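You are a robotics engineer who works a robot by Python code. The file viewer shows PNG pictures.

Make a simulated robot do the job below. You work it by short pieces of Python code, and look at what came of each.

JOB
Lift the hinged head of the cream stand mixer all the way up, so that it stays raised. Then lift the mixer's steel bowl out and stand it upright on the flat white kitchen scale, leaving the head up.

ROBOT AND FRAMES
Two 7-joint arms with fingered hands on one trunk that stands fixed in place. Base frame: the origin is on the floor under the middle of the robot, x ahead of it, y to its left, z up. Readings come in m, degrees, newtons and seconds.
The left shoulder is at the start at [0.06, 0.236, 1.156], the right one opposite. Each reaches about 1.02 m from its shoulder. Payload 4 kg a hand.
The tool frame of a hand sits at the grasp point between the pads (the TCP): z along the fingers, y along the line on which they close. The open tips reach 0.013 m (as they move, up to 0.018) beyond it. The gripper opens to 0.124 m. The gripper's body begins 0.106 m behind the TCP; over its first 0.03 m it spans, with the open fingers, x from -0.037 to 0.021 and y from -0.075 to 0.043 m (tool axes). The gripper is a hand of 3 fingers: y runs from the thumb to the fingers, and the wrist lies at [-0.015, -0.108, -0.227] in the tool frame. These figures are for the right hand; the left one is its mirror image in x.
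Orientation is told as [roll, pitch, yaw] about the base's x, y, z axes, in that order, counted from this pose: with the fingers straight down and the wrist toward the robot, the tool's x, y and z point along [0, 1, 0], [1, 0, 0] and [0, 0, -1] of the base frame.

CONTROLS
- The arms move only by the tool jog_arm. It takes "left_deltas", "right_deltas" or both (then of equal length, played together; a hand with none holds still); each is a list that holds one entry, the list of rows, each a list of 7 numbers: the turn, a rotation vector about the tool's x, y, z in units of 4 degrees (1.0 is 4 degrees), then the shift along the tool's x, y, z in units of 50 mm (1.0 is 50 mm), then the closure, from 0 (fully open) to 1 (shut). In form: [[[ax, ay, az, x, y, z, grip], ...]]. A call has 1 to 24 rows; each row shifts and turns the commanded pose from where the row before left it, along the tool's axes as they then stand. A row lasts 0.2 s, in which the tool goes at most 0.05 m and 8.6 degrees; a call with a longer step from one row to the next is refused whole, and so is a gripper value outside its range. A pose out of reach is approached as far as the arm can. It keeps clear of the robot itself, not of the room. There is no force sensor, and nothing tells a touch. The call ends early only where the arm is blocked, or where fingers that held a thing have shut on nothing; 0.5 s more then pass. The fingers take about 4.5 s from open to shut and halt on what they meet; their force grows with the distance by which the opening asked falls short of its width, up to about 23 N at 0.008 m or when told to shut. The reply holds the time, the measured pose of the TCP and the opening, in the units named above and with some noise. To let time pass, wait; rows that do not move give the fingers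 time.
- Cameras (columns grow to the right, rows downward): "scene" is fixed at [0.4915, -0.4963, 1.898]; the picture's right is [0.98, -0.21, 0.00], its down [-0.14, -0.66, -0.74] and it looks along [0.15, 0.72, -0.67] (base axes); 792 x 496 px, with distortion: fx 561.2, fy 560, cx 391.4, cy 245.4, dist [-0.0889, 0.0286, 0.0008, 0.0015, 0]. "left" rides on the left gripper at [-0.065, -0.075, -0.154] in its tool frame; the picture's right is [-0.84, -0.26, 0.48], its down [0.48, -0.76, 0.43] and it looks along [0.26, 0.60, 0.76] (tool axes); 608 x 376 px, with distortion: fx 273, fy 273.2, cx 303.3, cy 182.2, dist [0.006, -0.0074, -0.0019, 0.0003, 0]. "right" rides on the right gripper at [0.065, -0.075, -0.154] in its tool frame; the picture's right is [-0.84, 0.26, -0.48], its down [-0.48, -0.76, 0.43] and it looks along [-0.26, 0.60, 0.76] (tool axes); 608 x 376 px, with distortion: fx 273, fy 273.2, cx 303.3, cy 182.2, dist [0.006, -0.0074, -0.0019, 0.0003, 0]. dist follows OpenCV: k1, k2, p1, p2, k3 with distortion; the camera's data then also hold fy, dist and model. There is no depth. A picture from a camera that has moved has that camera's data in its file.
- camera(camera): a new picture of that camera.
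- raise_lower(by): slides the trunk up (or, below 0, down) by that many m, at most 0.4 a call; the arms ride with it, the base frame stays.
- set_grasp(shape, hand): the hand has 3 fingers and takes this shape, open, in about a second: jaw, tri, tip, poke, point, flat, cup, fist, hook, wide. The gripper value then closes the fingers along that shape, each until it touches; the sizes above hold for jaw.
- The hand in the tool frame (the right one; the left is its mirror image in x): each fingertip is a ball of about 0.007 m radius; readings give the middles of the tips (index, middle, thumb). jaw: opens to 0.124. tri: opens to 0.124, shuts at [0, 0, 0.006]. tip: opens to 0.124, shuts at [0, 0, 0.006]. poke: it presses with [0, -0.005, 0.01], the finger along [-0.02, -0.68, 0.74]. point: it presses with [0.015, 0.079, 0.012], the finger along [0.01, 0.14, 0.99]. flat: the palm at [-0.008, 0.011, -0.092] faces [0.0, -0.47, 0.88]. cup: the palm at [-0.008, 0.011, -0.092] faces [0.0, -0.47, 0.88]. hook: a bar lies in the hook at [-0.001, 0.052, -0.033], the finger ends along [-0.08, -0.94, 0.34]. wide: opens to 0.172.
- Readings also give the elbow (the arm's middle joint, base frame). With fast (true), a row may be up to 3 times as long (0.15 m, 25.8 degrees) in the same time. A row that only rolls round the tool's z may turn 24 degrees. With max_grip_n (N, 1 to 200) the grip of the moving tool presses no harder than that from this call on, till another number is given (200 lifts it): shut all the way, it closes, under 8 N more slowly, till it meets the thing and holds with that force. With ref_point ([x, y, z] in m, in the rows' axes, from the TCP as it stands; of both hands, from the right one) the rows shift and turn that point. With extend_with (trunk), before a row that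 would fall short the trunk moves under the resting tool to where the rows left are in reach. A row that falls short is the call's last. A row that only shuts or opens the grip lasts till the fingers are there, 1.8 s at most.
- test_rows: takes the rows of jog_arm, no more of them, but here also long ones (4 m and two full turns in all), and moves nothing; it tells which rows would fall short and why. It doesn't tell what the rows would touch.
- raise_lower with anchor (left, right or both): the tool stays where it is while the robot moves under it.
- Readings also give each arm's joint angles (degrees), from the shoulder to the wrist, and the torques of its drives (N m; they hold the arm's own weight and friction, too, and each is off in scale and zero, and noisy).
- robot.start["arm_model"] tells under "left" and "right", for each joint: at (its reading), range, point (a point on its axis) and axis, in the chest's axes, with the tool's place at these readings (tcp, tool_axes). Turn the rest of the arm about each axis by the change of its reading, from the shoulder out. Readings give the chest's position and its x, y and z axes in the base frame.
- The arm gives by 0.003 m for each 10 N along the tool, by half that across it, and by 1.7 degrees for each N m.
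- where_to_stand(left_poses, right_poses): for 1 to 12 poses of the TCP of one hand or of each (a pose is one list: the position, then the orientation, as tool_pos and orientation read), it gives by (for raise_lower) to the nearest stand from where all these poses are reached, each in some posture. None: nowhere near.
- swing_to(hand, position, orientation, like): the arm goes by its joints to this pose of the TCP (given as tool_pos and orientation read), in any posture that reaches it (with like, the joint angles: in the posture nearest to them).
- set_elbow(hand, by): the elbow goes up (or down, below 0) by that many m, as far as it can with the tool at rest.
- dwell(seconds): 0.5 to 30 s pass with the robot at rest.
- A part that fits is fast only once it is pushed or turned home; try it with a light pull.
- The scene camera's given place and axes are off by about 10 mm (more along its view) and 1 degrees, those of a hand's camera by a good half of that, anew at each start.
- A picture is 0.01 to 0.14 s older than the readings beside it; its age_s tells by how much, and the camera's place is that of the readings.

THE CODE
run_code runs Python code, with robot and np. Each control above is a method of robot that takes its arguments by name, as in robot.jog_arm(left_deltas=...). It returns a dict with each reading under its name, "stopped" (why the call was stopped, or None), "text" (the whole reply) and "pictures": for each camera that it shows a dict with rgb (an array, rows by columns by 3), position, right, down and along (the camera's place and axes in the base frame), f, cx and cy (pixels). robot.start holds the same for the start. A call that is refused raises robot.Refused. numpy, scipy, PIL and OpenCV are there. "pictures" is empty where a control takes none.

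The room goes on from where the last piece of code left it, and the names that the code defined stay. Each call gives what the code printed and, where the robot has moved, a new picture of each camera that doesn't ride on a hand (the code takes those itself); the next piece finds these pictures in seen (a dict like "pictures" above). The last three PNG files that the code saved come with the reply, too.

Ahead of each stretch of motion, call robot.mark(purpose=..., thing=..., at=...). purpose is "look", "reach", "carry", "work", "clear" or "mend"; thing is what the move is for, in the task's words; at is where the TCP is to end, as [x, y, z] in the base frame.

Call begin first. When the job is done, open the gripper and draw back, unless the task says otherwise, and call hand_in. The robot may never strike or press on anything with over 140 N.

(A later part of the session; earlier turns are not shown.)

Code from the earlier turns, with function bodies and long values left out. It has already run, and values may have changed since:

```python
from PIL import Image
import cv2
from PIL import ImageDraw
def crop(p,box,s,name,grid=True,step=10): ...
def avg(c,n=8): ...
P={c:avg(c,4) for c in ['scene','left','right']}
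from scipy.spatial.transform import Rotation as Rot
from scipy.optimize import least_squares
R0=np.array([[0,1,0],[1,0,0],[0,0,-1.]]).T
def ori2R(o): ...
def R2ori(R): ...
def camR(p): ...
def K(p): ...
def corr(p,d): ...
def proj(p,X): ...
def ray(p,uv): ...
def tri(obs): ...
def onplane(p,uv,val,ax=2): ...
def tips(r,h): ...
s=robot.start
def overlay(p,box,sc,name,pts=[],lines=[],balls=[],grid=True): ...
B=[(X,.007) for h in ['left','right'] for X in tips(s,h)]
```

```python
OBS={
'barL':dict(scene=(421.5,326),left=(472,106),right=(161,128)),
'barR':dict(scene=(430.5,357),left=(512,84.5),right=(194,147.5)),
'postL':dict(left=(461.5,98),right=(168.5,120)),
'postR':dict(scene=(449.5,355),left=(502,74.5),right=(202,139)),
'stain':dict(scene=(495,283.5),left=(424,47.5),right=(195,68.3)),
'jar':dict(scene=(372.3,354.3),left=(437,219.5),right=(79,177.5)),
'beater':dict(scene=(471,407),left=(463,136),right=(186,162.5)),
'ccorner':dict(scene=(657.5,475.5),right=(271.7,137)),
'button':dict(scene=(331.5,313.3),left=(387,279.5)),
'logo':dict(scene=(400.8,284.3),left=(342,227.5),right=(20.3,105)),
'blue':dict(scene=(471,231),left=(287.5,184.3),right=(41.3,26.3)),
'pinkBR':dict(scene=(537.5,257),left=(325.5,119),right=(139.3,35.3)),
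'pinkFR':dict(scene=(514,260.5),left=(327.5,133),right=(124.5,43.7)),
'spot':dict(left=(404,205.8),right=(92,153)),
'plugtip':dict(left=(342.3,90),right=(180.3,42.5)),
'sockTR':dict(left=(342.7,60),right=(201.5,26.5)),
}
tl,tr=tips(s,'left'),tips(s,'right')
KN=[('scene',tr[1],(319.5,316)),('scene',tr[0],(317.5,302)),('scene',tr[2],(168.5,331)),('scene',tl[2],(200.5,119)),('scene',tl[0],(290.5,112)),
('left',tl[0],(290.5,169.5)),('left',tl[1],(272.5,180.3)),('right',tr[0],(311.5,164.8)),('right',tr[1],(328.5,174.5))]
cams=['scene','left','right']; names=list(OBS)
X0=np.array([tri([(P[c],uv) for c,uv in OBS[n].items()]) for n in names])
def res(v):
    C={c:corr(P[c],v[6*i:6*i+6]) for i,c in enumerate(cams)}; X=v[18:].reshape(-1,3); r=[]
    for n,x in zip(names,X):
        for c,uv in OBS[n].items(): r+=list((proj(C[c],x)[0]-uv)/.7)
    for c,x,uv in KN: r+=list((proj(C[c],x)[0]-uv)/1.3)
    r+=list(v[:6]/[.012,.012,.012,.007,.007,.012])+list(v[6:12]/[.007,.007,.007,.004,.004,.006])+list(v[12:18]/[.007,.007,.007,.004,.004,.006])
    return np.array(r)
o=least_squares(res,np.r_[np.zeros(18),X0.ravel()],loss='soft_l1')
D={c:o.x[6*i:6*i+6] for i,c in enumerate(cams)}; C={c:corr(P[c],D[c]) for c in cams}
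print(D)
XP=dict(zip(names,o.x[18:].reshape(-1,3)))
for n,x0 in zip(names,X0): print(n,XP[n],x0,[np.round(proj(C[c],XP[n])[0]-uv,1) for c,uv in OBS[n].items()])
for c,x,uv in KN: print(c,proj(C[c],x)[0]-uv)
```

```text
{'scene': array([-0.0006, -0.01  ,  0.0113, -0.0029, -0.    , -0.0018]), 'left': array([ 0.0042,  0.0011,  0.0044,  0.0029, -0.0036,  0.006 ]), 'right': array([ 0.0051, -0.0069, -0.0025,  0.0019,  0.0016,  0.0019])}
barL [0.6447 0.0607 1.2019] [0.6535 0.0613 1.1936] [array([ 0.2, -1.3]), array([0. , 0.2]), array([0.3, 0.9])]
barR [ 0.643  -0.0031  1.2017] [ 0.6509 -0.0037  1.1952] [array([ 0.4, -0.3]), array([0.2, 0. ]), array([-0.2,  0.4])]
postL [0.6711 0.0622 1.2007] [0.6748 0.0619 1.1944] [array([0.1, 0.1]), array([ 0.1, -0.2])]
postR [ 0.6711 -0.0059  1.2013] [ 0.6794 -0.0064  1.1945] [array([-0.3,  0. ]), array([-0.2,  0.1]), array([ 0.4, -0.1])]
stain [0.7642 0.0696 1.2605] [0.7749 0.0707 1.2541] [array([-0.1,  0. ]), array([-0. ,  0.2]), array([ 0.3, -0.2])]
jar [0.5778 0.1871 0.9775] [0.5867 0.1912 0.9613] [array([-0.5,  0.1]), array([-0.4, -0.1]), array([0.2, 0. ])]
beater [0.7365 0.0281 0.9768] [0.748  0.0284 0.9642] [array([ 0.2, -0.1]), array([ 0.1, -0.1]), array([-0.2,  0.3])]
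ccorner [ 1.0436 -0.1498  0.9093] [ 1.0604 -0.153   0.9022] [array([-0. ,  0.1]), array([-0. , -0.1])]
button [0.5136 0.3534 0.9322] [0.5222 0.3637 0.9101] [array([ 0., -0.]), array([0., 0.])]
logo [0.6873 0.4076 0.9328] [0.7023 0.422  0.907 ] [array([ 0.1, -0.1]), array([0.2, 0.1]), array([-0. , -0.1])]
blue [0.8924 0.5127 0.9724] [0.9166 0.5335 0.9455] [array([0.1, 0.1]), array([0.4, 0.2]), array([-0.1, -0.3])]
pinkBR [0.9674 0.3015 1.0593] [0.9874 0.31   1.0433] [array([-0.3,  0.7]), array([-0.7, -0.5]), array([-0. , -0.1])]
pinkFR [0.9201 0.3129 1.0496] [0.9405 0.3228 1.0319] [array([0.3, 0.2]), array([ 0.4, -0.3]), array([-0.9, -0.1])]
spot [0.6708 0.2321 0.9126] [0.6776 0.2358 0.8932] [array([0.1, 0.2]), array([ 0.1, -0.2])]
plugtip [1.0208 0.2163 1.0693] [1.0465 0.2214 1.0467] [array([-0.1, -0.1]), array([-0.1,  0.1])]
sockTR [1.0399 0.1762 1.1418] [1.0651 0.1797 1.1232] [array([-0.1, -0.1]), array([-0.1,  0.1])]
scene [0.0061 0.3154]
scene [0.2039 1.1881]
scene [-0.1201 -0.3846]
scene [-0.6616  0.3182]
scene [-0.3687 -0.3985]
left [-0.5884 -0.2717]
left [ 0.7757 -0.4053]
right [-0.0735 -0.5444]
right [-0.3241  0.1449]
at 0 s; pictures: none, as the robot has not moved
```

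```python
P2=avg('scene',12)
crop(P2,(560,315,640,385),14,'s.png',grid=True)
rim={'scene':[(420.3,366),(422,378),(430,392),(440,402),(450,409),(470,416.5),(485,417.7),(500,415.5),(515,409),(527,398),(534,385),(536,374),(423,350),(432,339)],
'left':[(411.3,110),(413,122),(420,131.5),(430,137),(445,140.7),(460,141.3),(475,139),(490,133),(505,123),(515,110),(519.5,97),(416,95)],
'right':[(145.7,132),(148,143),(156,155.5),(170,166),(185,171.3),(200,172.5),(215,169.5),(227,161.5),(234,150),(235,140),(148,119),(155,110)]}
def rres(v):
    r=[]
    for c in rim:
        for uv in rim[c]:
            X=onplane(C[c],uv,v[2]); r.append(np.hypot(*(X[:2]-v[:2]))-v[3])
    return np.array(r)
o=least_squares(rres,[.736,.028,1.09,.1]); RIM=o.x; print('rim',RIM,np.abs(o.fun).max())
for y in [-0.015,-0.02,-0.03,-0.04,-0.05]: print('hinge',onplane(C['scene'],(606.5,354),y,1),'dial',onplane(C['scene'],(590,343),y,1))
print('top edge')
for c,uvs in {'scene':[(458.5,296),(469,322),(480,328.5),(520,325),(560,318),(600,310),(618,303),(622,295),(610,277)],'left':[(385,12),(400,30),(420,48),(445,61.3),(470,50),(490,35),(480,19),(460,6)],'right':[(182.5,85),(200,102),(218,109),(235,99),(250,76),(263,55),(250,39),(235,31.5)]}.items():
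    print(c,[onplane(C[c],uv,1.262)[:2].round(3).tolist() for uv in uvs])
print('scale')
for c,uvs in {'scene':[(340,269.3),(390,261.5),(403,267),(414.5,301),(408,311),(332,324)],'left':[(322,230),(358,211.3),(370,216),(399.5,275),(395,289),(350,308),(319,246),(329.5,280)]}.items():
    print(c,[onplane(C[c],uv,.932)[:2].round(3).tolist() for uv in uvs])
for z in [1.5,1.55,1.6]: print('shelf',[onplane(C['scene'],uv,z) for uv in [(601,156),(784,136),(460,0)]])
print('shelf wall',onplane(C['scene'],(784,136),1.044,0))
Image.fromarray(P2['rgb']).resize((1584,992),Image.BICUBIC).save('f.png')
```

```text
rim [0.7373 0.0293 1.1028 0.0976] 0.002498732507802026
hinge [ 0.9481 -0.015   1.1321] dial [ 0.9071 -0.015   1.174 ]
hinge [ 0.9433 -0.02    1.14  ] dial [ 0.9028 -0.02    1.1815]
hinge [ 0.9337 -0.03    1.1559] dial [ 0.8941 -0.03    1.1966]
hinge [ 0.9242 -0.04    1.1719] dial [ 0.8854 -0.04    1.2116]
hinge [ 0.9147 -0.05    1.1878] dial [ 0.8767 -0.05    1.2267]
top edge
scene [[0.7, 0.056], [0.7, 0.002], [0.712, -0.013], [0.771, -0.02], [0.834, -0.02], [0.9, -0.02], [0.933, -0.013], [0.948, 0.001], [0.948, 0.041]]
left [[0.923, 0.069], [0.843, 0.075], [0.768, 0.075], [0.707, 0.065], [0.699, 0.029], [0.704, -0.006], [0.747, -0.018], [0.803, -0.019]]
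right [[0.709, 0.065], [0.696, 0.024], [0.704, -0.007], [0.749, -0.021], [0.832, -0.018], [0.92, -0.015], [0.943, 0.029], [0.933, 0.063]]
scale
scene [[0.553, 0.491], [0.678, 0.491], [0.705, 0.464], [0.706, 0.349], [0.685, 0.323], [0.511, 0.322]]
left [[0.71, 0.467], [0.71, 0.348], [0.681, 0.323], [0.512, 0.322], [0.488, 0.346], [0.488, 0.465], [0.67, 0.491], [0.57, 0.493]]
shelf [array([0.8726, 0.0429, 1.5   ]), array([1.1522, 0.0356, 1.5   ]), array([0.8729, 0.6574, 1.5   ])]
shelf [array([ 0.8245, -0.0247,  1.55  ]), array([ 1.069 , -0.0311,  1.55  ]), array([0.8248, 0.5128, 1.55  ])]
shelf [array([ 0.7763, -0.0924,  1.6   ]), array([ 0.9859, -0.0978,  1.6   ]), array([0.7766, 0.3682, 1.6   ])]
shelf wall [ 1.044  -0.0512  1.5651]
at 0 s; pictures: s.png, f.png
```

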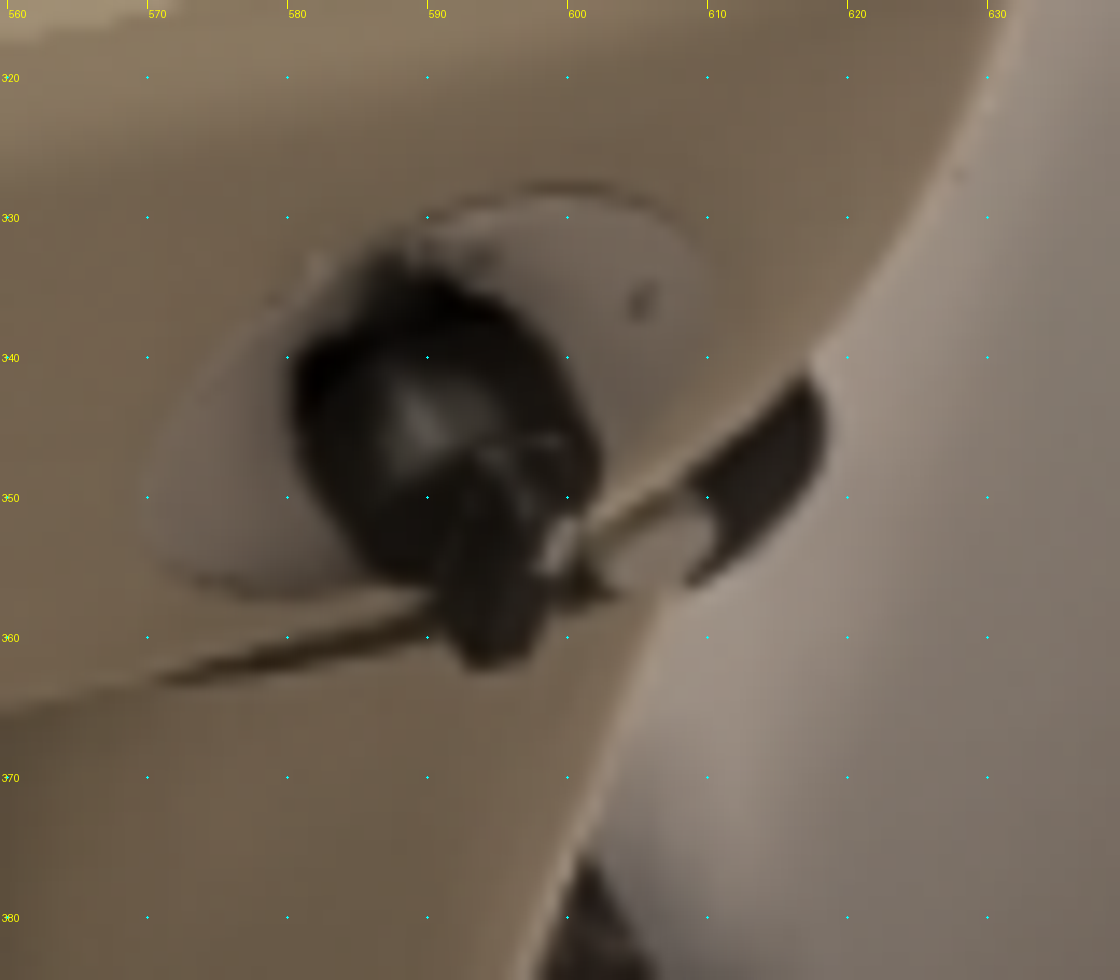

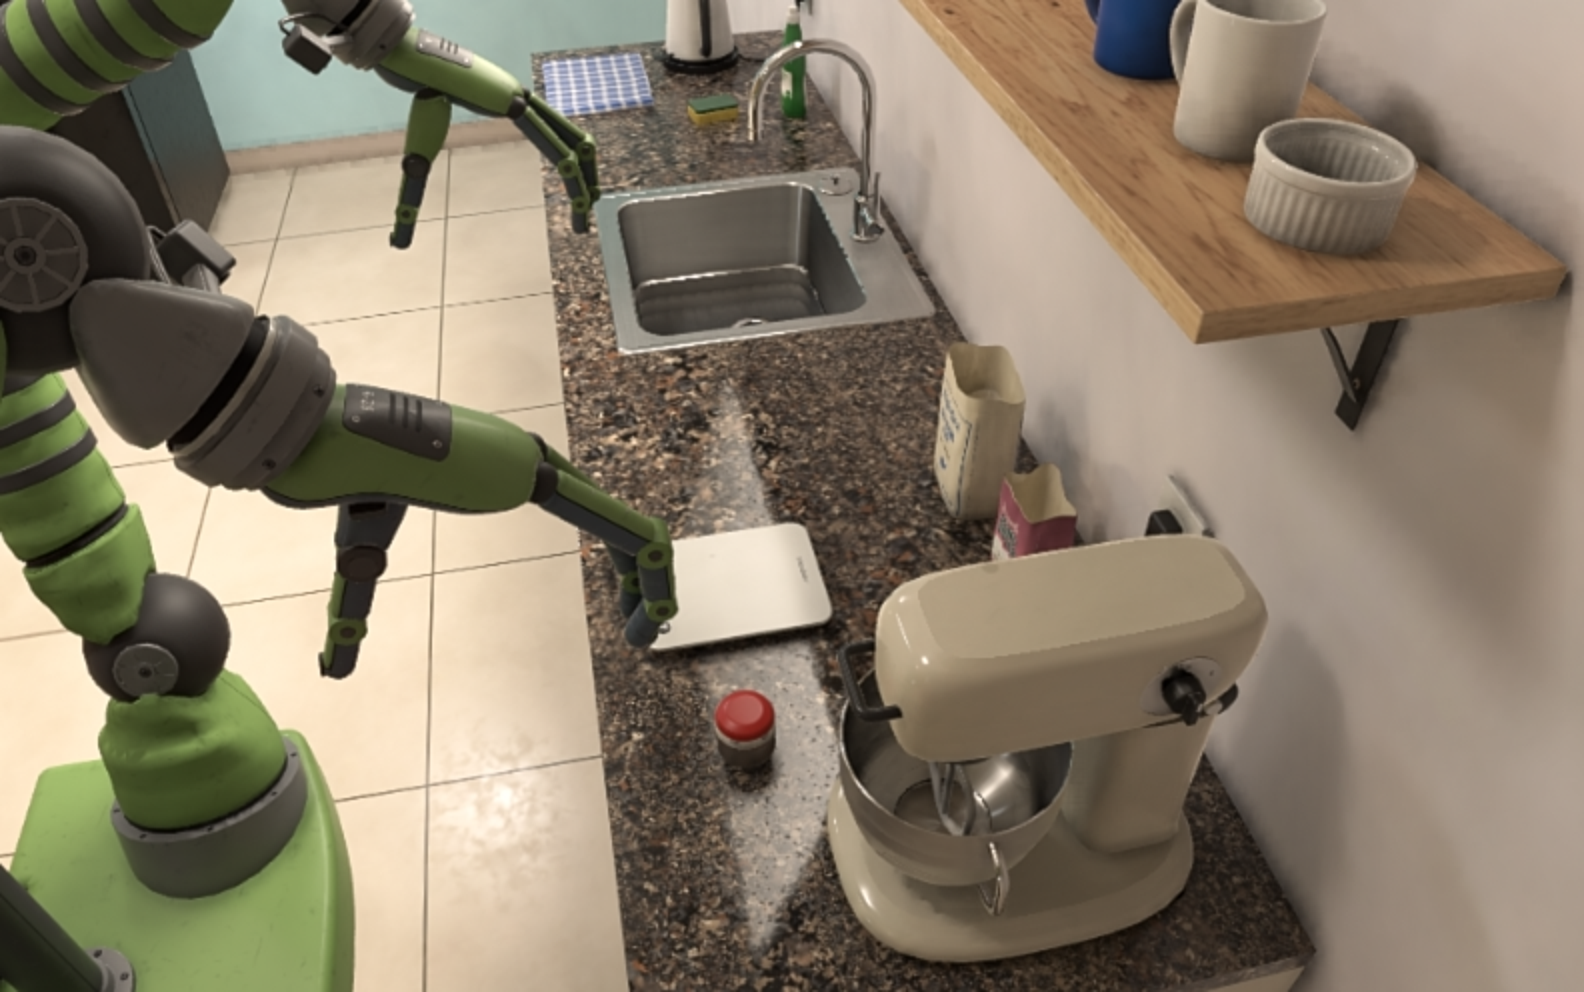

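```python
for z in [1.13,1.135,1.14,1.145,1.15,1.16]:
    print(z,[onplane(C['scene'],uv,z)[:2] for uv in [(572,363.2),(588,359.8)]],[onplane(C['left'],uv,z)[:2] for uv in [(392,58),(395.3,62)]])
print('handle top corner',tri([(C['scene'],(501,438)),(C['left'],(522.5,75.5)),(C['right'],(239,168))]))
print('handle low corner',tri([(C['scene'],(497,454)),(C['right'],(235,176))]))
for uv in [(495,421),(501,436),(497,455),(490,442)]: print(onplane(C['scene'],uv,.737,0))
Rr=ori2R(s['right_orientation']); pr=np.array(s['right_tool_pos'])
for n,uv,x in [('mcp',(273,238),-.022),('pip',(327,277.5),-.019),('dip',(331,304.7),-.017),('tip',(319.5,316),-.009),('tbase',(183,251),-.01),('tmcp',(180,282),-.012),('tip',(173.5,315.5),-.009),('ttip',(168.5,331),0)]:
    print(n,Rr.T@(onplane(C['scene'],uv,pr[1]+x,1)-pr))
print('shelf',[onplane(C['scene'],uv,-.049,1) for uv in [(601,156),(599,171),(784,136),(779,147),(677,213)]])
print([onplane(C['left'],uv,.808,0) for uv in [(100,0),(158,0),(25,80),(75,80)]])
crop(P['left'],(0,0,200,150),5,'l.png')
crop(P['left'],(375,40,420,85),20,'l2.png')
```

```text
1.13 [array([ 0.884 , -0.0177]), array([ 0.9132, -0.0175])] [array([0.9444, 0.0758]), array([0.9248, 0.0766])]
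1.135 [array([ 0.8814, -0.0208]), array([ 0.9104, -0.0206])] [array([0.9384, 0.0775]), array([0.919 , 0.0782])]
1.14 [array([ 0.8788, -0.024 ]), array([ 0.9077, -0.0237])] [array([0.9324, 0.0792]), array([0.9133, 0.0799])]
1.145 [array([ 0.8763, -0.0271]), array([ 0.9049, -0.0268])] [array([0.9265, 0.0808]), array([0.9075, 0.0815])]
1.15 [array([ 0.8737, -0.0302]), array([ 0.9021, -0.03  ])] [array([0.9205, 0.0825]), array([0.9017, 0.0832])]
1.16 [array([ 0.8685, -0.0364]), array([ 0.8966, -0.0362])] [array([0.9086, 0.0858]), array([0.8902, 0.0865])]
handle top corner [ 0.7349 -0.0968  1.0816]
handle low corner [ 0.7355 -0.0992  1.0371]
[ 0.737  -0.0668  1.0848]
[ 0.737  -0.0949  1.0861]
[ 0.737  -0.0968  1.0267]
[ 0.737  -0.0656  1.0138]
mcp [-0.022   0.0429 -0.1084]
pip [-0.019   0.0801 -0.0536]
dip [-0.017   0.0805 -0.0168]
tip [-0.009   0.0688  0.0049]
tbase [-0.01   -0.0291 -0.0987]
tmcp [-0.012  -0.0394 -0.0679]
tip [-0.009  -0.0563 -0.0267]
ttip [ 0.     -0.0694  0.002 ]
shelf [array([ 0.8072, -0.049 ,  1.5679]), array([ 0.8098, -0.049 ,  1.548 ]), array([ 1.0467, -0.049 ,  1.5634]), array([ 1.0475, -0.049 ,  1.5482]), array([ 0.9373, -0.049 ,  1.4663])]
[array([0.808 , 0.4356, 1.5898]), array([0.808 , 0.3787, 1.5497]), array([0.808 , 0.6101, 1.5879]), array([0.808 , 0.5618, 1.5483])]
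at 0 s; pictures: l.png, l2.png
```

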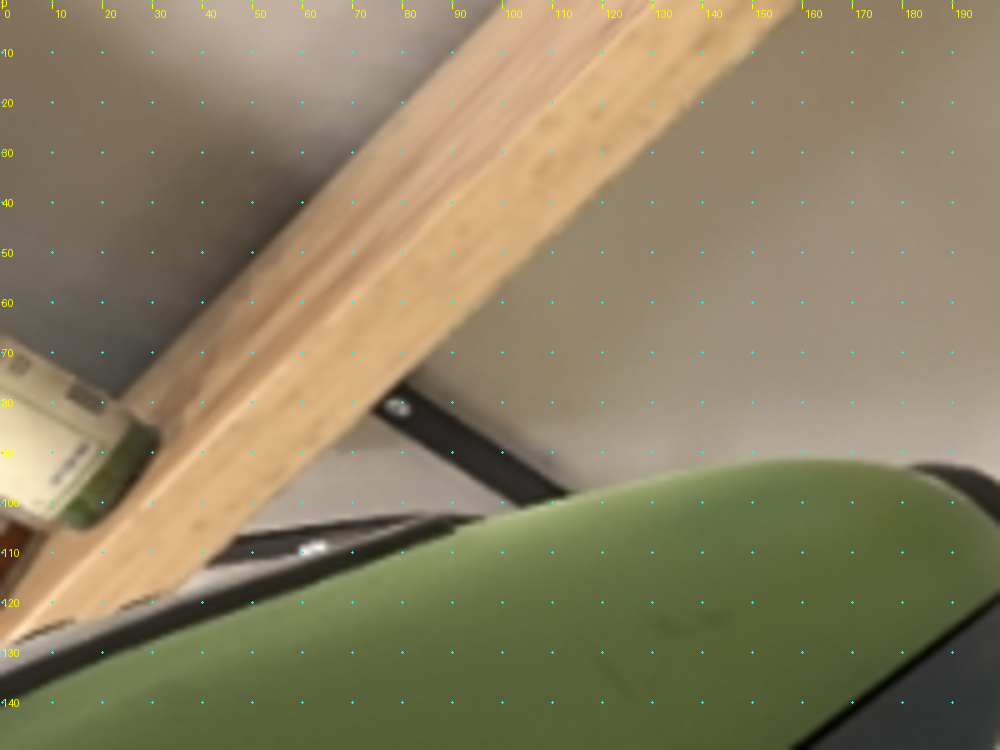

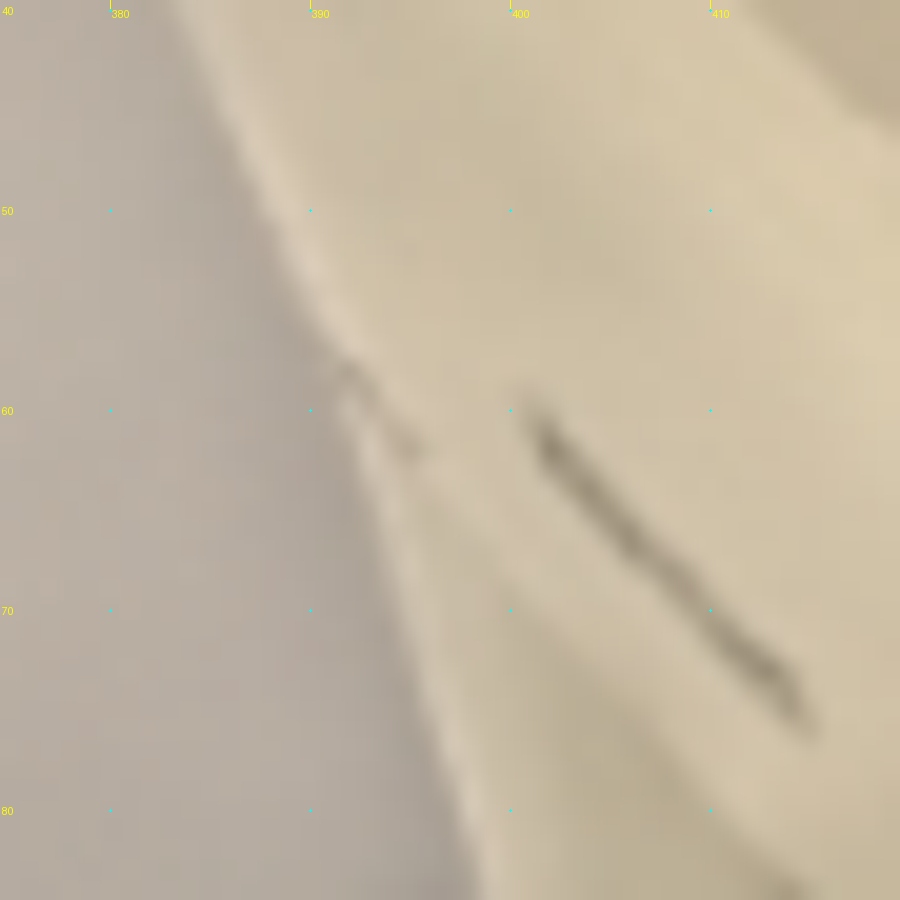

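```python
from scipy.spatial.transform import Slerp
from scipy.interpolate import CubicSpline, PchipInterpolator
CMD={h:[np.array(s[h+'_tool_pos']),ori2R([0,0,0]),0.0] for h in ['left','right']}
def rows_from(start,poses):
    p,R=start[0],start[1]; out=[]
    for q,Q,g in poses:
        w=Rot.from_matrix(R.T@Q).as_rotvec(degrees=True)/4; d=R.T@(q-p)/.05
        out.append([*map(float,w),*map(float,d),float(g)]); p,R=q,Q
    return out
def Ry(a): return Rot.from_euler('y',a,degrees=True).as_matrix()
def Rz(a): return Rot.from_euler('z',a,degrees=True).as_matrix()
def Rx(a): return Rot.from_euler('x',a,degrees=True).as_matrix()
BAR=np.array([.6438,.029,1.2017]); HINGE=np.array([.94,.029,1.145])
def headpose(a,g=1,back=0.):
    b=HINGE+Ry(a)@(BAR-HINGE); R=ori2R([0,-82+a*.5,0])
    return [b+R[:,2]*(.003-back),R,g]
seq=[headpose(0,.6,.06),headpose(0,.6)]+[headpose(a) for a in range(10,61,10)]+[headpose(60,.7,.08)]
def rimpose(c,az,lean,g,depth=.02,r=.096,out=0):
    # thumb outside, fingers inside; lean about the pinch axis
    u=np.array([np.cos(np.radians(az)),np.sin(np.radians(az)),0])
    R=Rz(az+180)@Rx(lean)@Ry(-out)@R0
    return [np.array(c)+u*r-[0,0,depth],R,g]
BC=RIM[:3].copy(); SC=np.array([.61,.407,1.085])
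for az in [-70,-110]:
  for lean in [20]:
    rs=[rimpose(BC+[0,0,.06],az,lean,.7),rimpose(BC,az,lean,.7),rimpose(BC+[0,0,.05],az,lean,1),rimpose(BC+[-.1,.1,.08],az,lean,1),rimpose(SC+[0,0,.06],az+15,lean,1),rimpose(SC,az+15,lean,1)]
    ls=[rimpose(BC+[0,0,.06],az+180,-lean,.7),rimpose(BC,az+180,-lean,.7),rimpose(BC+[0,0,.05],az+180,-lean,1),rimpose(BC+[-.1,.1,.08],az+180,-lean,1),rimpose(SC+[0,0,.06],az+195,-lean,1),rimpose(SC,az+195,-lean,1)]
    print(az,lean,rs[1][1][:,2],R2ori(rs[1][1]),R2ori(ls[1][1]))
    t=robot.test_rows(right_deltas=[rows_from(CMD['right'],seq+rs)],left_deltas=[rows_from(CMD['left'],[CMD['left']]*len(seq)+ls)])
    print(t['text'])
print(t.keys())
```

```text
-70 20 [-0.3214 -0.117  -0.9397] [ 20.   0. 110.] [-20.   0. -70.]
right hand would fall short: row 10, 11, 12, 13, 14, 15 (row 10: the arm is stretched; short by 0.1 m and 37.0 degrees; no clear posture reaches the last pose from here; with extend_with the robot looks for a place from which the rows are in reach)
left fingertips at the last pose, as now bent (base frame): [[0.586, 0.425, 1.063], [0.599, 0.434, 1.057], [0.514, 0.543, 1.063]]
right fingertips at the last pose, as now bent (base frame): [[0.617, 0.379, 1.063], [0.63, 0.388, 1.058], [0.703, 0.271, 1.063]]
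-110 20 [-0.3214  0.117  -0.9397] [20.  0. 70.] [ -20.    0. -110.]
left hand would fall short: row 10, 11, 12, 13, 14, 15 (row 10: joint 6 at its end (1 is at the shoulder); short by 0.094 m and 20.0 degrees; the last pose is in reach with the trunk moved by 0.05 m; with extend_with the robot looks for a place from which the rows are in reach)
right hand would fall short: row 14 (row 14: the arm is stretched; short by 0.007 m and 0.0 degrees; another posture of the arm reaches the last pose; with extend_with the robot looks for a place from which the rows are in reach)
left fingertips at the last pose, as now bent (base frame): [[0.602, 0.436, 1.063], [0.618, 0.435, 1.058], [0.623, 0.573, 1.063]]
right fingertips at the last pose, as now bent (base frame): [[0.597, 0.381, 1.064], [0.613, 0.379, 1.058], [0.594, 0.242, 1.064]]
dict_keys(['stopped', 'text', 'left hand would fall short', 'right hand would fall short', 'left fingertips at the last pose, as now bent (base frame)', 'right fingertips at the last pose, as now bent (base frame)', 'pictures'])
at 0 s; pictures: scene
```

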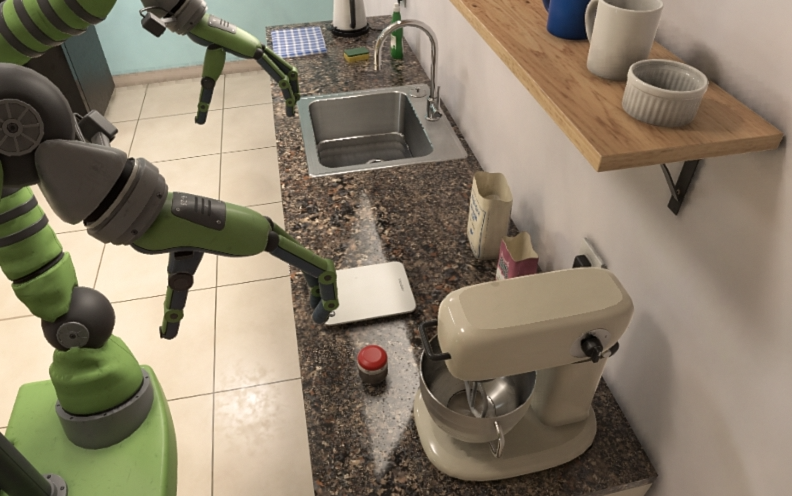

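```python
for az in [-72,-90,-108]:
  for lean in [35,45,55]:
    rs=[rimpose(BC+[-.03,0,.04],az,lean,.7),rimpose(BC,az,lean,.7),rimpose(BC+[0,0,.05],az,lean,1),rimpose(BC+[-.1,.1,.08],az,lean,1),rimpose(SC+[0,0,.06],az+15,lean,1),rimpose(SC,az+15,lean,1)]
    ls=[rimpose(BC+[-.03,0,.04],az+180,-lean,.7),rimpose(BC,az+180,-lean,.7),rimpose(BC+[0,0,.05],az+180,-lean,1),rimpose(BC+[-.1,.1,.08],az+180,-lean,1),rimpose(SC+[0,0,.06],az+195,-lean,1),rimpose(SC,az+195,-lean,1)]
    t=robot.test_rows(right_deltas=[rows_from(CMD['right'],seq+rs)],left_deltas=[rows_from(CMD['left'],[CMD['left']]*len(seq)+ls)])
    print(az,lean,[l for l in t['text'].split('\n') if 'fingertips' not in l])
AM=robot.start['arm_model']
def fk(h,q,r):
    m=AM[h]; R=np.eye(3); t=np.zeros(3); pts=[];axs=[]
    for i in range(7):
        a=np.array(m['axis'][i]);p=np.array(m['point'][i]); pts.append(R@p+t); axs.append(R@a)
        Q=Rot.from_rotvec(a/np.linalg.norm(a)*np.radians(q[i]-m['at'][i])).as_matrix(); t=t+R@(p-Q@p); R=R@Q
    Cx=np.array(r['chest axes']).T; cp=np.array(r['chest position'])
    return cp+Cx@(R@m['tcp']+t), Cx@R@np.array(m['tool_axes']).T, cp+np.array(pts)@Cx.T, np.array(axs)@Cx.T
def jac(h,r):
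    p,R,pts,axs=fk(h,r[h+'_joint angles'],r); return np.vstack([np.cross(axs,p-pts).T,axs.T])
```

```text
-72 35 ['right hand would fall short: row 10, 11, 12, 13, 14, 15 (row 10: the arm is stretched; short by 0.114 m and 41.0 degrees; no clear posture reaches the last pose from here; with extend_with the robot looks for a place from which the rows are in reach)']
-72 45 ['left hand would fall short: row 11, 12 (row 11: the arm is stretched; short by 0.011 m and 0.0 degrees; another posture of the arm reaches the last pose; with extend_with the robot looks for a place from which the rows are in reach)', 'right hand would fall short: row 10, 11, 12, 13, 14, 15 (row 10: the arm is stretched; short by 0.136 m and 51.0 degrees; no clear posture reaches the last pose from here; with extend_with the robot looks for a place from which the rows are in reach)']
-72 55 ['left hand would fall short: row 11, 12, 13, 14, 15 (row 11: joint 6 at its end (1 is at the shoulder); short by 0.049 m and 0.0 degrees; another posture of the arm reaches the last pose; with extend_with the robot looks for a place from which the rows are in reach)', 'right hand would fall short: row 10, 11, 12, 13, 14, 15 (row 10: the arm is stretched; short by 0.152 m and 60.0 degrees; no clear posture reaches the last pose from here; with extend_with the robot looks for a place from which the rows are in reach)']
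-90 35 ['left hand would fall short: row 10, 11, 12, 13, 14, 15 (row 10: joint 6 at its end (1 is at the shoulder); short by 0.031 m and 6.0 degrees; another posture of the arm reaches the last pose; with extend_with the robot looks for a place from which the rows are in reach)', 'right hand would fall short: row 10, 11, 12, 13, 14, 15 (row 10: the arm is stretched; short by 0.044 m and 14.0 degrees; no clear posture reaches the last pose from here; with extend_with the robot looks for a place from which the rows are in reach)']
-90 45 ['left hand would fall short: row 10, 11, 12, 13, 14, 15 (row 10: joint 6 at its end (1 is at the shoulder); short by 0.059 m and 12.0 degrees; no clear posture reaches the last pose from here; it does with the tool turned by [20.0, -17.0, -15.0] degrees about the base axes; with extend_with the robot looks for a place from which the rows are in reach)', 'right hand would fall short: row 10, 11, 12, 13, 14, 15 (row 10: the arm is stretched; short by 0.074 m and 25.0 degrees; no clear posture reaches the last pose from here; with extend_with the robot looks for a place from which the rows are in reach)']
-90 55 ['left hand would fall short: row 10, 11, 12, 13, 14, 15 (row 10: joint 6 at its end (1 is at the shoulder); short by 0.082 m and 17.0 degrees; no clear posture reaches the last pose from here; with extend_with the robot looks for a place from which the rows are in reach)', 'right hand would fall short: row 10, 11, 12, 13, 14, 15 (row 10: the arm is stretched; short by 0.097 m and 34.0 degrees; no clear posture reaches the last pose from here; with extend_with the robot looks for a place from which the rows are in reach)']
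-108 35 ['left hand would fall short: row 10, 11, 12, 13, 14, 15 (row 10: joint 6 at its end (1 is at the shoulder); short by 0.098 m and 22.0 degrees; no clear posture reaches the last pose from here; it does with the tool turned by [16.0, -22.0, -12.0] degrees about the base axes; with extend_with the robot looks for a place from which the rows are in reach)', 'right hand would fall short: row 14, 15 (row 14: the arm is stretched; short by 0.074 m and 4.0 degrees; no clear posture reaches the last pose from here; it does with the tool turned by [25.0, -1.0, -17.0] degrees about the base axes; with extend_with the robot looks for a place from which the rows are in reach)']
-108 45 ['left hand would fall short: row 10, 11, 12, 13, 14, 15 (row 10: joint 6 at its end (1 is at the shoulder); short by 0.128 m and 28.0 degrees; no clear posture reaches the last pose from here; with extend_with the robot looks for a place from which the rows are in reach)', 'right hand would fall short: row 11, 12, 14, 15 (row 11: the arm is stretched; short by 0.012 m and 0.0 degrees; no clear posture reaches the last pose from here; it does with the tool turned by [14.0, -22.0, -15.0] degrees about the base axes; with extend_with the robot looks for a place from which the rows are in reach)']
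-108 55 ['left hand would fall short: row 10, 11, 12, 13, 14, 15 (row 10: joint 6 at its end (1 is at the shoulder); short by 0.151 m and 34.0 degrees; no clear posture reaches the last pose from here; with extend_with the robot looks for a place from which the rows are in reach)', 'right hand would fall short: row 11, 12, 14, 15 (row 11: the arm is stretched; short by 0.049 m and 0.0 degrees; no clear posture reaches the last pose from here; with extend_with the robot looks for a place from which the rows are in reach)']
at 0 s; pictures: scene
```

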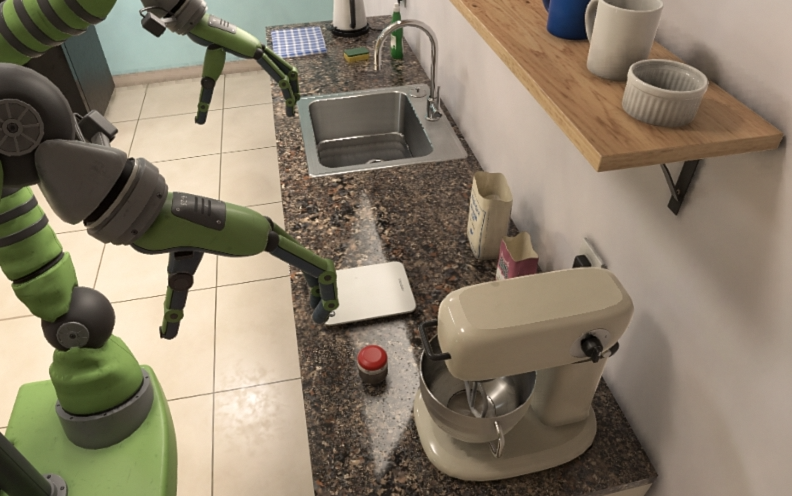

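```python
for az in [-72,-90,-108]:
  for lean in [-15,-25,-40]:
    rs=[rimpose(BC+[-.03,0,.04],az,lean,.7),rimpose(BC,az,lean,.7),rimpose(BC+[0,0,.05],az,lean,1),rimpose(BC+[-.1,.1,.08],az,lean,1),rimpose(SC+[0,0,.06],az+15,lean,1),rimpose(SC,az+15,lean,1)]
    ls=[rimpose(BC+[-.03,0,.04],az+180,-lean,.7),rimpose(BC,az+180,-lean,.7),rimpose(BC+[0,0,.05],az+180,-lean,1),rimpose(BC+[-.1,.1,.08],az+180,-lean,1),rimpose(SC+[0,0,.06],az+195,-lean,1),rimpose(SC,az+195,-lean,1)]
    t=robot.test_rows(right_deltas=[rows_from(CMD['right'],seq+rs)],left_deltas=[rows_from(CMD['left'],[CMD['left']]*len(seq)+ls)])
    print(az,lean,[l for l in t['text'].split('\n') if 'fingertips' not in l])
```

```text
-72 -15 ['right hand would fall short: row 14, 15 (row 14: the arm is stretched; short by 0.027 m and 1.0 degrees; the last pose is in reach with the trunk moved by 0.05 m; with extend_with the robot looks for a place from which the rows are in reach)']
-72 -25 ['every row is in reach']
-72 -40 ['every row is in reach']
-90 -15 ['every row is in reach']
-90 -25 ['every row is in reach']
-90 -40 ['every row is in reach']
-108 -15 ['every row is in reach']
-108 -25 ['every row is in reach']
-108 -40 ['every row is in reach']
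at 0 s; pictures: scene
```

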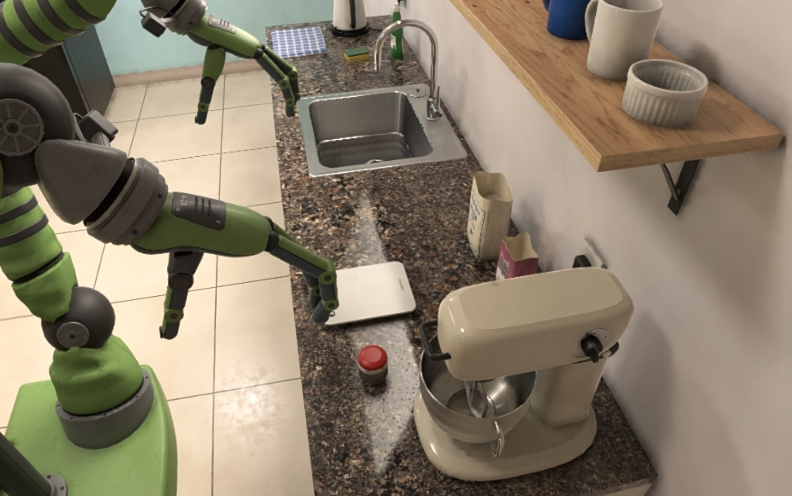

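```python
def ease(t): return t*t*(3-2*t)*.7+t*.3
def path(a,b,n,ctrl=[],rot=(0,1),grip=(0,1)):
    pts=[a[0]]+[np.array(c,float) for c in ctrl]+[b[0]]; sl=Slerp([0,1],Rot.from_matrix([a[1],b[1]])); out=[]
    for i in range(1,n+1):
        t=ease(i/n); q=pts
        while len(q)>1: q=[(1-t)*u+t*v for u,v in zip(q,q[1:])]
        f=lambda w:float(np.clip((i/n-w[0])/(w[1]-w[0]),0,1))
        out.append([q[0],sl(min(1,ease(f(rot)))).as_matrix(),a[2]+(b[2]-a[2])*f(grip)])
    return out
LOG=[]
def go(left=None,right=None,test=True,**kw):
    a={}
    if left: a['left_deltas']=[rows_from(CMD['left'],left)]
    if right: a['right_deltas']=[rows_from(CMD['right'],right)]
    if test:
        t=robot.test_rows(**a)
        if 'every row is in reach' not in t['text']: raise RuntimeError(t['text'])
    r=robot.jog_arm(**a,**kw); LOG.append(r)
    for h,ps in [('left',left),('right',right)]:
        if ps:
            CMD[h]=list(ps[-1])
            print(h,r[h+'_tool_pos'],r[h+'_orientation'],'err',np.array(r[h+'_tool_pos'])-CMD[h][0],Rot.from_matrix(ori2R(r[h+'_orientation'])@CMD[h][1].T).as_rotvec(degrees=True).round(1),'w',r[h+'_grip_width'],r[h+'_fingertips'],'\n  q',r[h+'_joint angles'],'tq',r[h+'_joint torques'],'elbow',r[h+'_elbow'])
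    print('t',r['t'],'stopped',r['stopped'],'chest',r['chest position'])
    return r
def shot(cs=cams,n=3): return {c:corr(avg(c,n),D[c]) for c in cs}
pre=headpose(0,.65,.04)
ps=path(CMD['right'],pre,18,ctrl=[pre[0]-pre[1][:,2]*.11],rot=(0,.92))
robot.mark(purpose='reach',thing="mixer head's handle",at=headpose(0)[0].tolist())
r=go(right=ps)
S1=shot()
B=[(X,.007) for X in tips(r,'right')]; L=[[XP['postL'],XP['barL'],XP['barR'],XP['postR']]]
overlay(S1['scene'],(300,250,520,420),5,'s.png',balls=B,lines=L)
overlay(S1['left'],(420,30,608,190),5,'l.png',balls=B,lines=L)
overlay(S1['right'],(100,60,420,340),4,'r.png',balls=B,lines=L)
```

```text
right [0.6048, 0.0276, 1.207] [0.2, -81.8, -0.3] err [-0.0024 -0.0014  0.0002] [ 0.   0.2 -0.1] w 0.0438 [[0.0081, 0.0291, 0.0043], [-0.009, 0.029, 0.0053], [0.0005, -0.0305, 0.0076]] 
  q [-34.8, 43.8, 1.8, 130.7, -156.1, 112.5, 153.7] tq [-7.97, -13.81, 3.97, -3.6, -0.43, 0.65, 0.05] elbow [0.3068, -0.1599, 1.4603]
t 5.0 stopped None chest [0.0006, 0.0006, 1.1565]
at 5 s; pictures: scene, s.png, l.png, r.png
```

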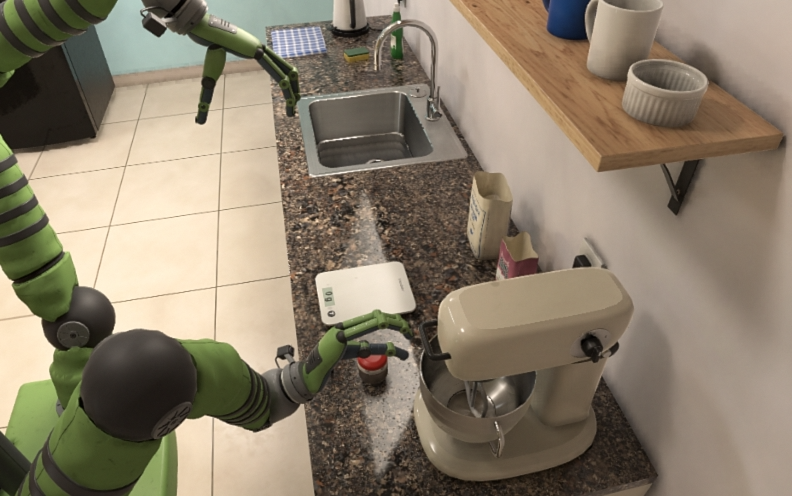

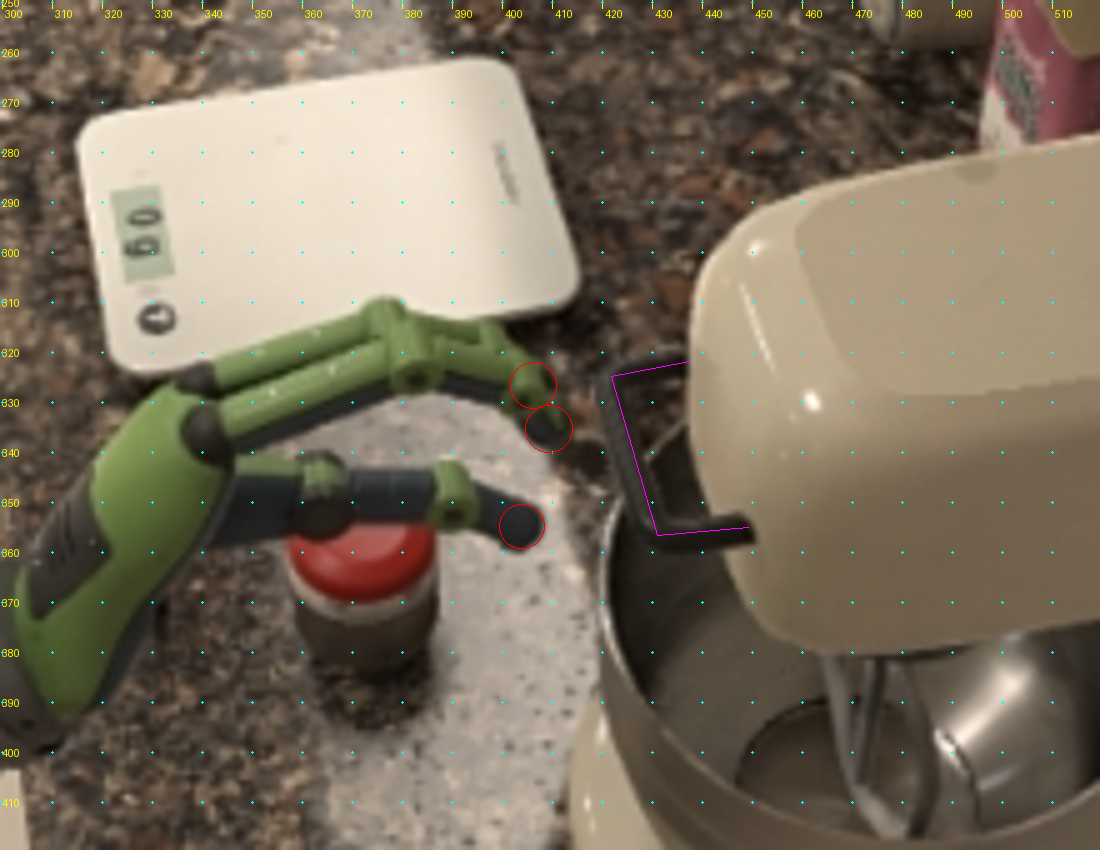

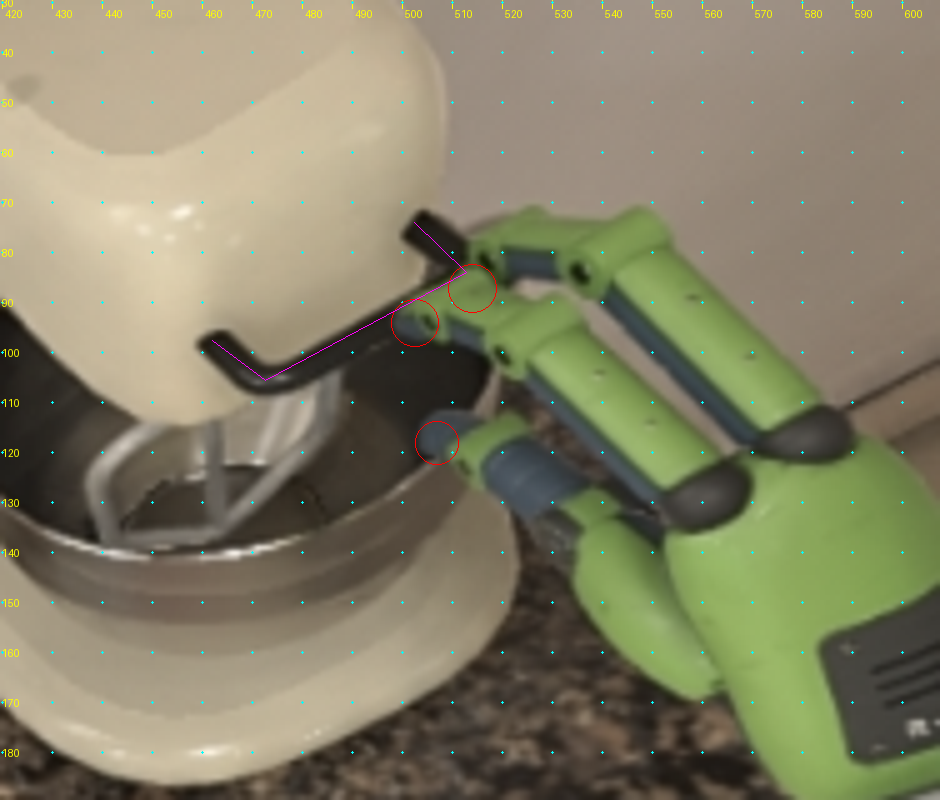

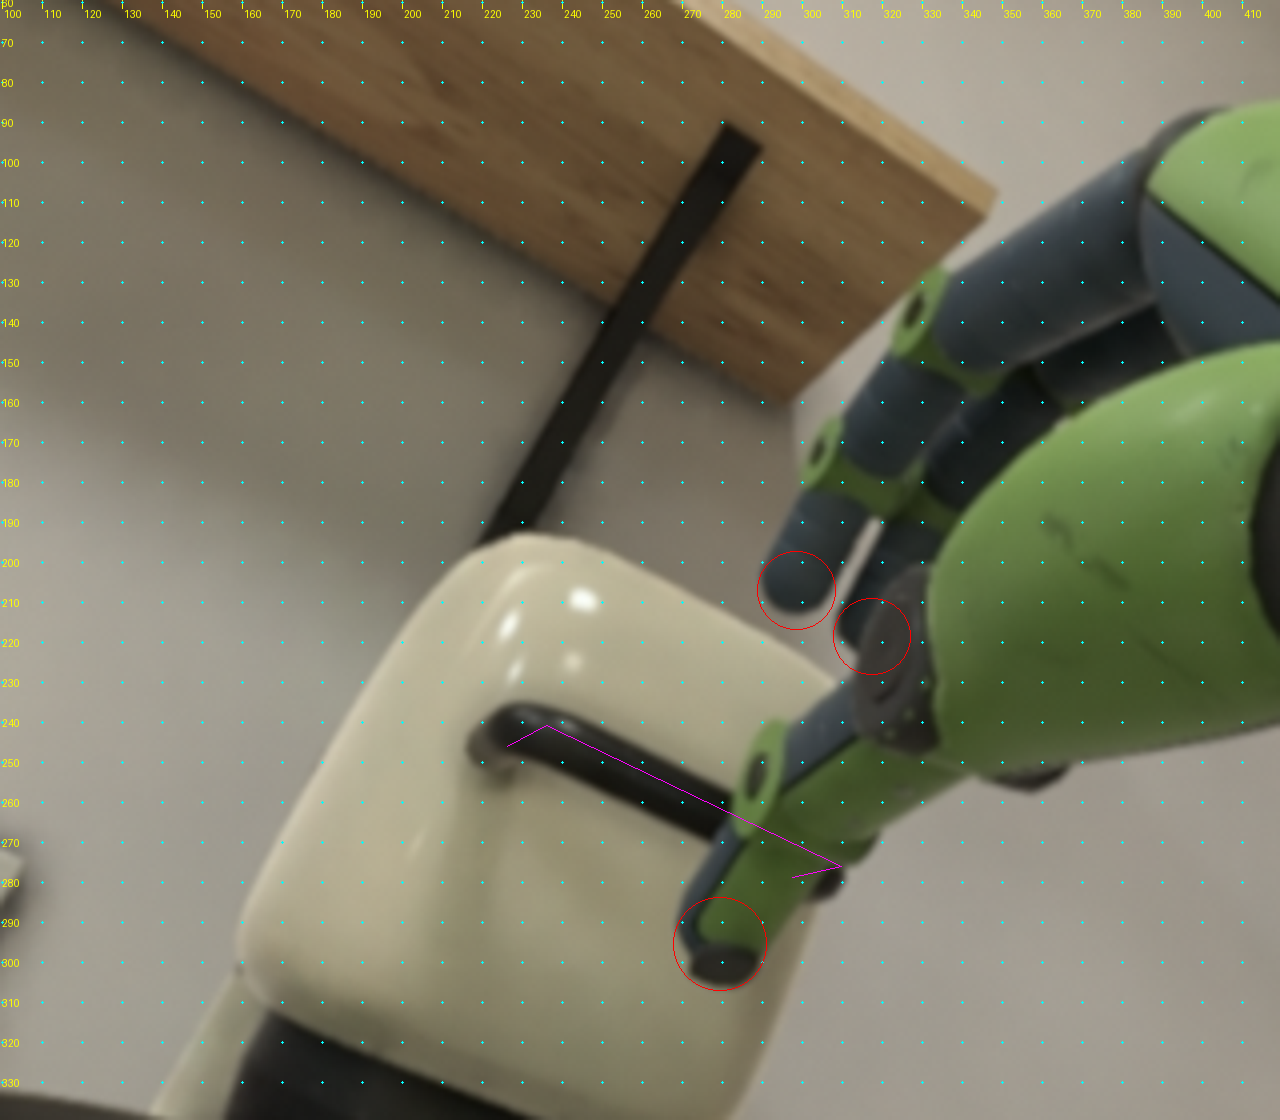

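```python
def uncorr(p,d):
    q=dict(p); R=camR(p)@Rot.from_rotvec(d[:3]).as_matrix().T; q['position']=p['position']-R@d[3:]; q['right'],q['down'],q['along']=R.T; return q
V=dict(P); V['right1']=uncorr(S1['right'],D['right']); V['left1']=uncorr(S1['left'],D['left'])
OBS['barL']['right1']=(229.5,241.5); OBS['postL']['right1']=(222.5,247); OBS['barR']['right1']=(303,278)
OBS['shT']=dict(scene=(601,156),right1=(349,108)); OBS['shB']=dict(scene=(599,171),right1=(346,114)); OBS['shW']=dict(scene=(779,147),right1=(297,160))
t1=tips(r,'right')
KN+=[('right1',t1[0],(298.5,204.5)),('right1',t1[2],(279.5,295.5)),('scene',t1[1],(409,335.3)),('scene',t1[2],(404,355)),('left1',t1[0],(502.5,93.5)),('left1',t1[2],(507.3,117))]
def BA():
    global D,C,XP
    names=list(OBS); X0=np.array([tri([(V[c],uv) for c,uv in OBS[n].items()]) for n in names])
    def cs(v): return {c:corr(V[c],v[6*cams.index(c.rstrip('0123456789')):][:6]) for c in V}
    def res(v):
        C=cs(v); X=v[18:].reshape(-1,3); r=[]
        for n,x in zip(names,X):
            for c,uv in OBS[n].items(): r+=list((proj(C[c],x)[0]-uv)/(1.3 if c=='right1' else .7))
        for c,x,uv in KN: r+=list((proj(C[c],x)[0]-uv)/1.3)
        r+=list(v[:6]/[.012,.012,.012,.007,.007,.012])+list(v[6:12]/[.007,.007,.007,.004,.004,.006])+list(v[12:18]/[.007,.007,.007,.004,.004,.006])
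        return np.array(r)
    o=least_squares(res,np.r_[np.zeros(18),X0.ravel()],loss='soft_l1')
    D={c:o.x[6*i:6*i+6] for i,c in enumerate(cams)}; C=cs(o.x); XP=dict(zip(names,o.x[18:].reshape(-1,3))); print(D)
    for n in names: print(n,XP[n],[np.round(proj(C[c],XP[n])[0]-uv,1).tolist() for c,uv in OBS[n].items()])
    print([(c,(proj(C[c],x)[0]-uv).round(1).tolist()) for c,x,uv in KN])
BA()
o=least_squares(rres,RIM); RIM=o.x; print('rim',RIM)
print([onplane(C['scene'],(606.5,354),RIM[1]-w,1) for w in (.048,.053,.058)])
```

```text
{'scene': array([-0.0005, -0.0102,  0.0094, -0.0027, -0.0002, -0.0026]), 'left': array([-0.0001, -0.0043,  0.0049,  0.0039, -0.0044,  0.0054]), 'right': array([ 0.0073, -0.01  , -0.0036,  0.0027,  0.0024,  0.0021])}
barL [0.6458 0.063  1.1997] [[0.3, -1.4], [-0.4, 0.4], [-0.0, 0.6], [1.6, 0.4]]
barR [ 0.6445 -0.0011  1.199 ] [[0.7, -0.3], [-0.2, 0.2], [-0.5, 0.2], [2.4, 0.2]]
postL [0.6721 0.064  1.1987] [[0.1, 0.1], [0.0, -0.2], [0.0, 0.1]]
postR [ 0.6722 -0.0042  1.199 ] [[-0.2, 0.1], [-0.1, 0.0], [0.2, -0.2]]
stain [0.7654 0.0716 1.2588] [[-0.1, 0.1], [-0.0, 0.1], [0.2, -0.2]]
jar [0.5784 0.19   0.9736] [[-0.6, 0.1], [-0.4, -0.1], [0.3, -0.1]]
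beater [0.7385 0.0308 0.9724] [[0.2, -0.1], [0.1, -0.1], [-0.3, 0.2]]
ccorner [ 1.0481 -0.1474  0.9044] [[-0.0, 0.1], [-0.0, -0.2]]
button [0.5138 0.3575 0.9275] [[-0.0, 0.0], [-0.0, -0.0]]
logo [0.6885 0.4132 0.9276] [[0.1, -0.1], [0.1, 0.2], [0.1, -0.1]]
blue [0.8951 0.5198 0.9674] [[0.1, -0.1], [0.4, 0.4], [0.1, -0.2]]
pinkBR [0.9703 0.3063 1.0558] [[-0.3, 0.6], [-0.8, -0.4], [0.0, -0.1]]
pinkFR [0.9226 0.3175 1.046 ] [[0.3, 0.1], [0.3, -0.2], [-0.8, -0.1]]
spot [0.6719 0.2359 0.9079] [[0.1, 0.2], [0.1, -0.2]]
plugtip [1.024  0.2206 1.0659] [[-0.1, -0.2], [-0.1, 0.2]]
sockTR [1.043  0.18   1.1389] [[-0.2, -0.2], [-0.1, 0.2]]
shT [ 0.8089 -0.0467  1.5671] [[0.1, 0.1], [-0.2, -0.8]]
shB [ 0.8107 -0.0475  1.548 ] [[-0.0, -0.1], [0.1, 0.6]]
shW [ 1.0459 -0.0498  1.5506] [[-0.0, -0.1], [0.3, 1.2]]
[('scene', [-0.2, 0.4]), ('scene', [0.1, 1.3]), ('scene', [-0.1, -0.7]), ('scene', [-0.3, 0.3]), ('scene', [-0.1, -0.3]), ('left', [-0.4, -0.4]), ('left', [1.1, -0.6]), ('right', [-0.3, -1.0]), ('right', [-0.5, -0.3]), ('right1', [-0.3, 2.1]), ('right1', [-0.7, -0.6]), ('scene', [0.1, 0.1]), ('scene', [-0.4, -0.0]), ('left1', [1.6, -0.5]), ('left1', [1.2, 0.1])]
rim [0.7389 0.0314 1.1    0.0981]
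[array([ 0.9469, -0.0166,  1.136 ]), array([ 0.9421, -0.0216,  1.1439]), array([ 0.9374, -0.0266,  1.1518])]
at 5 s; pictures: none, as the robot has not moved
```

```python
BAR=np.array([.6455,.031,1.199]); HINGE=np.array([.942,.031,1.143])
print(robot.camera(camera='right').keys())
CMD['right'][0]=CMD['right'][0]+[-.0015,-.001,0]
g0=headpose(0,.78)
robot.mark(purpose='reach',thing="mixer head's handle",at=g0[0].tolist())
r=go(right=path(CMD['right'],g0,5)+[headpose(0,1)])
rG=r
S2=shot()
B=[(X,.007) for X in tips(r,'right')]; L=[[XP['postL'],XP['barL'],XP['barR'],XP['postR']]]
overlay(S2['scene'],(360,290,480,390),8,'s.png',balls=B,lines=L)
overlay(S2['left'],(440,50,560,150),8,'l.png',balls=B,lines=L)
overlay(S2['right'],(160,160,400,340),4,'r.png',balls=B,lines=L)
```

```text
dict_keys(['stopped', 'text', 'taken', 'pictures'])
right [0.6482, 0.032, 1.1973] [-0.3, -81.8, 0.2] err [-0.0003  0.001  -0.0013] [-0.   0.2 -0.1] w 0.0092 [[0.0073, 0.0047, 0.0037], [-0.0074, 0.0068, 0.0048], [-0.0021, -0.0138, 0.0084]] 
  q [-33.0, 46.8, 0.0, 124.1, -159.0, 108.6, 153.7] tq [-10.14, -17.03, 4.09, -5.45, -0.82, 1.79, 0.11] elbow [0.326, -0.1574, 1.4422]
t 8.1 stopped None chest [0.001, 0.0009, 1.1559]
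at 8 s; pictures: scene, s.png, l.png, r.png
```

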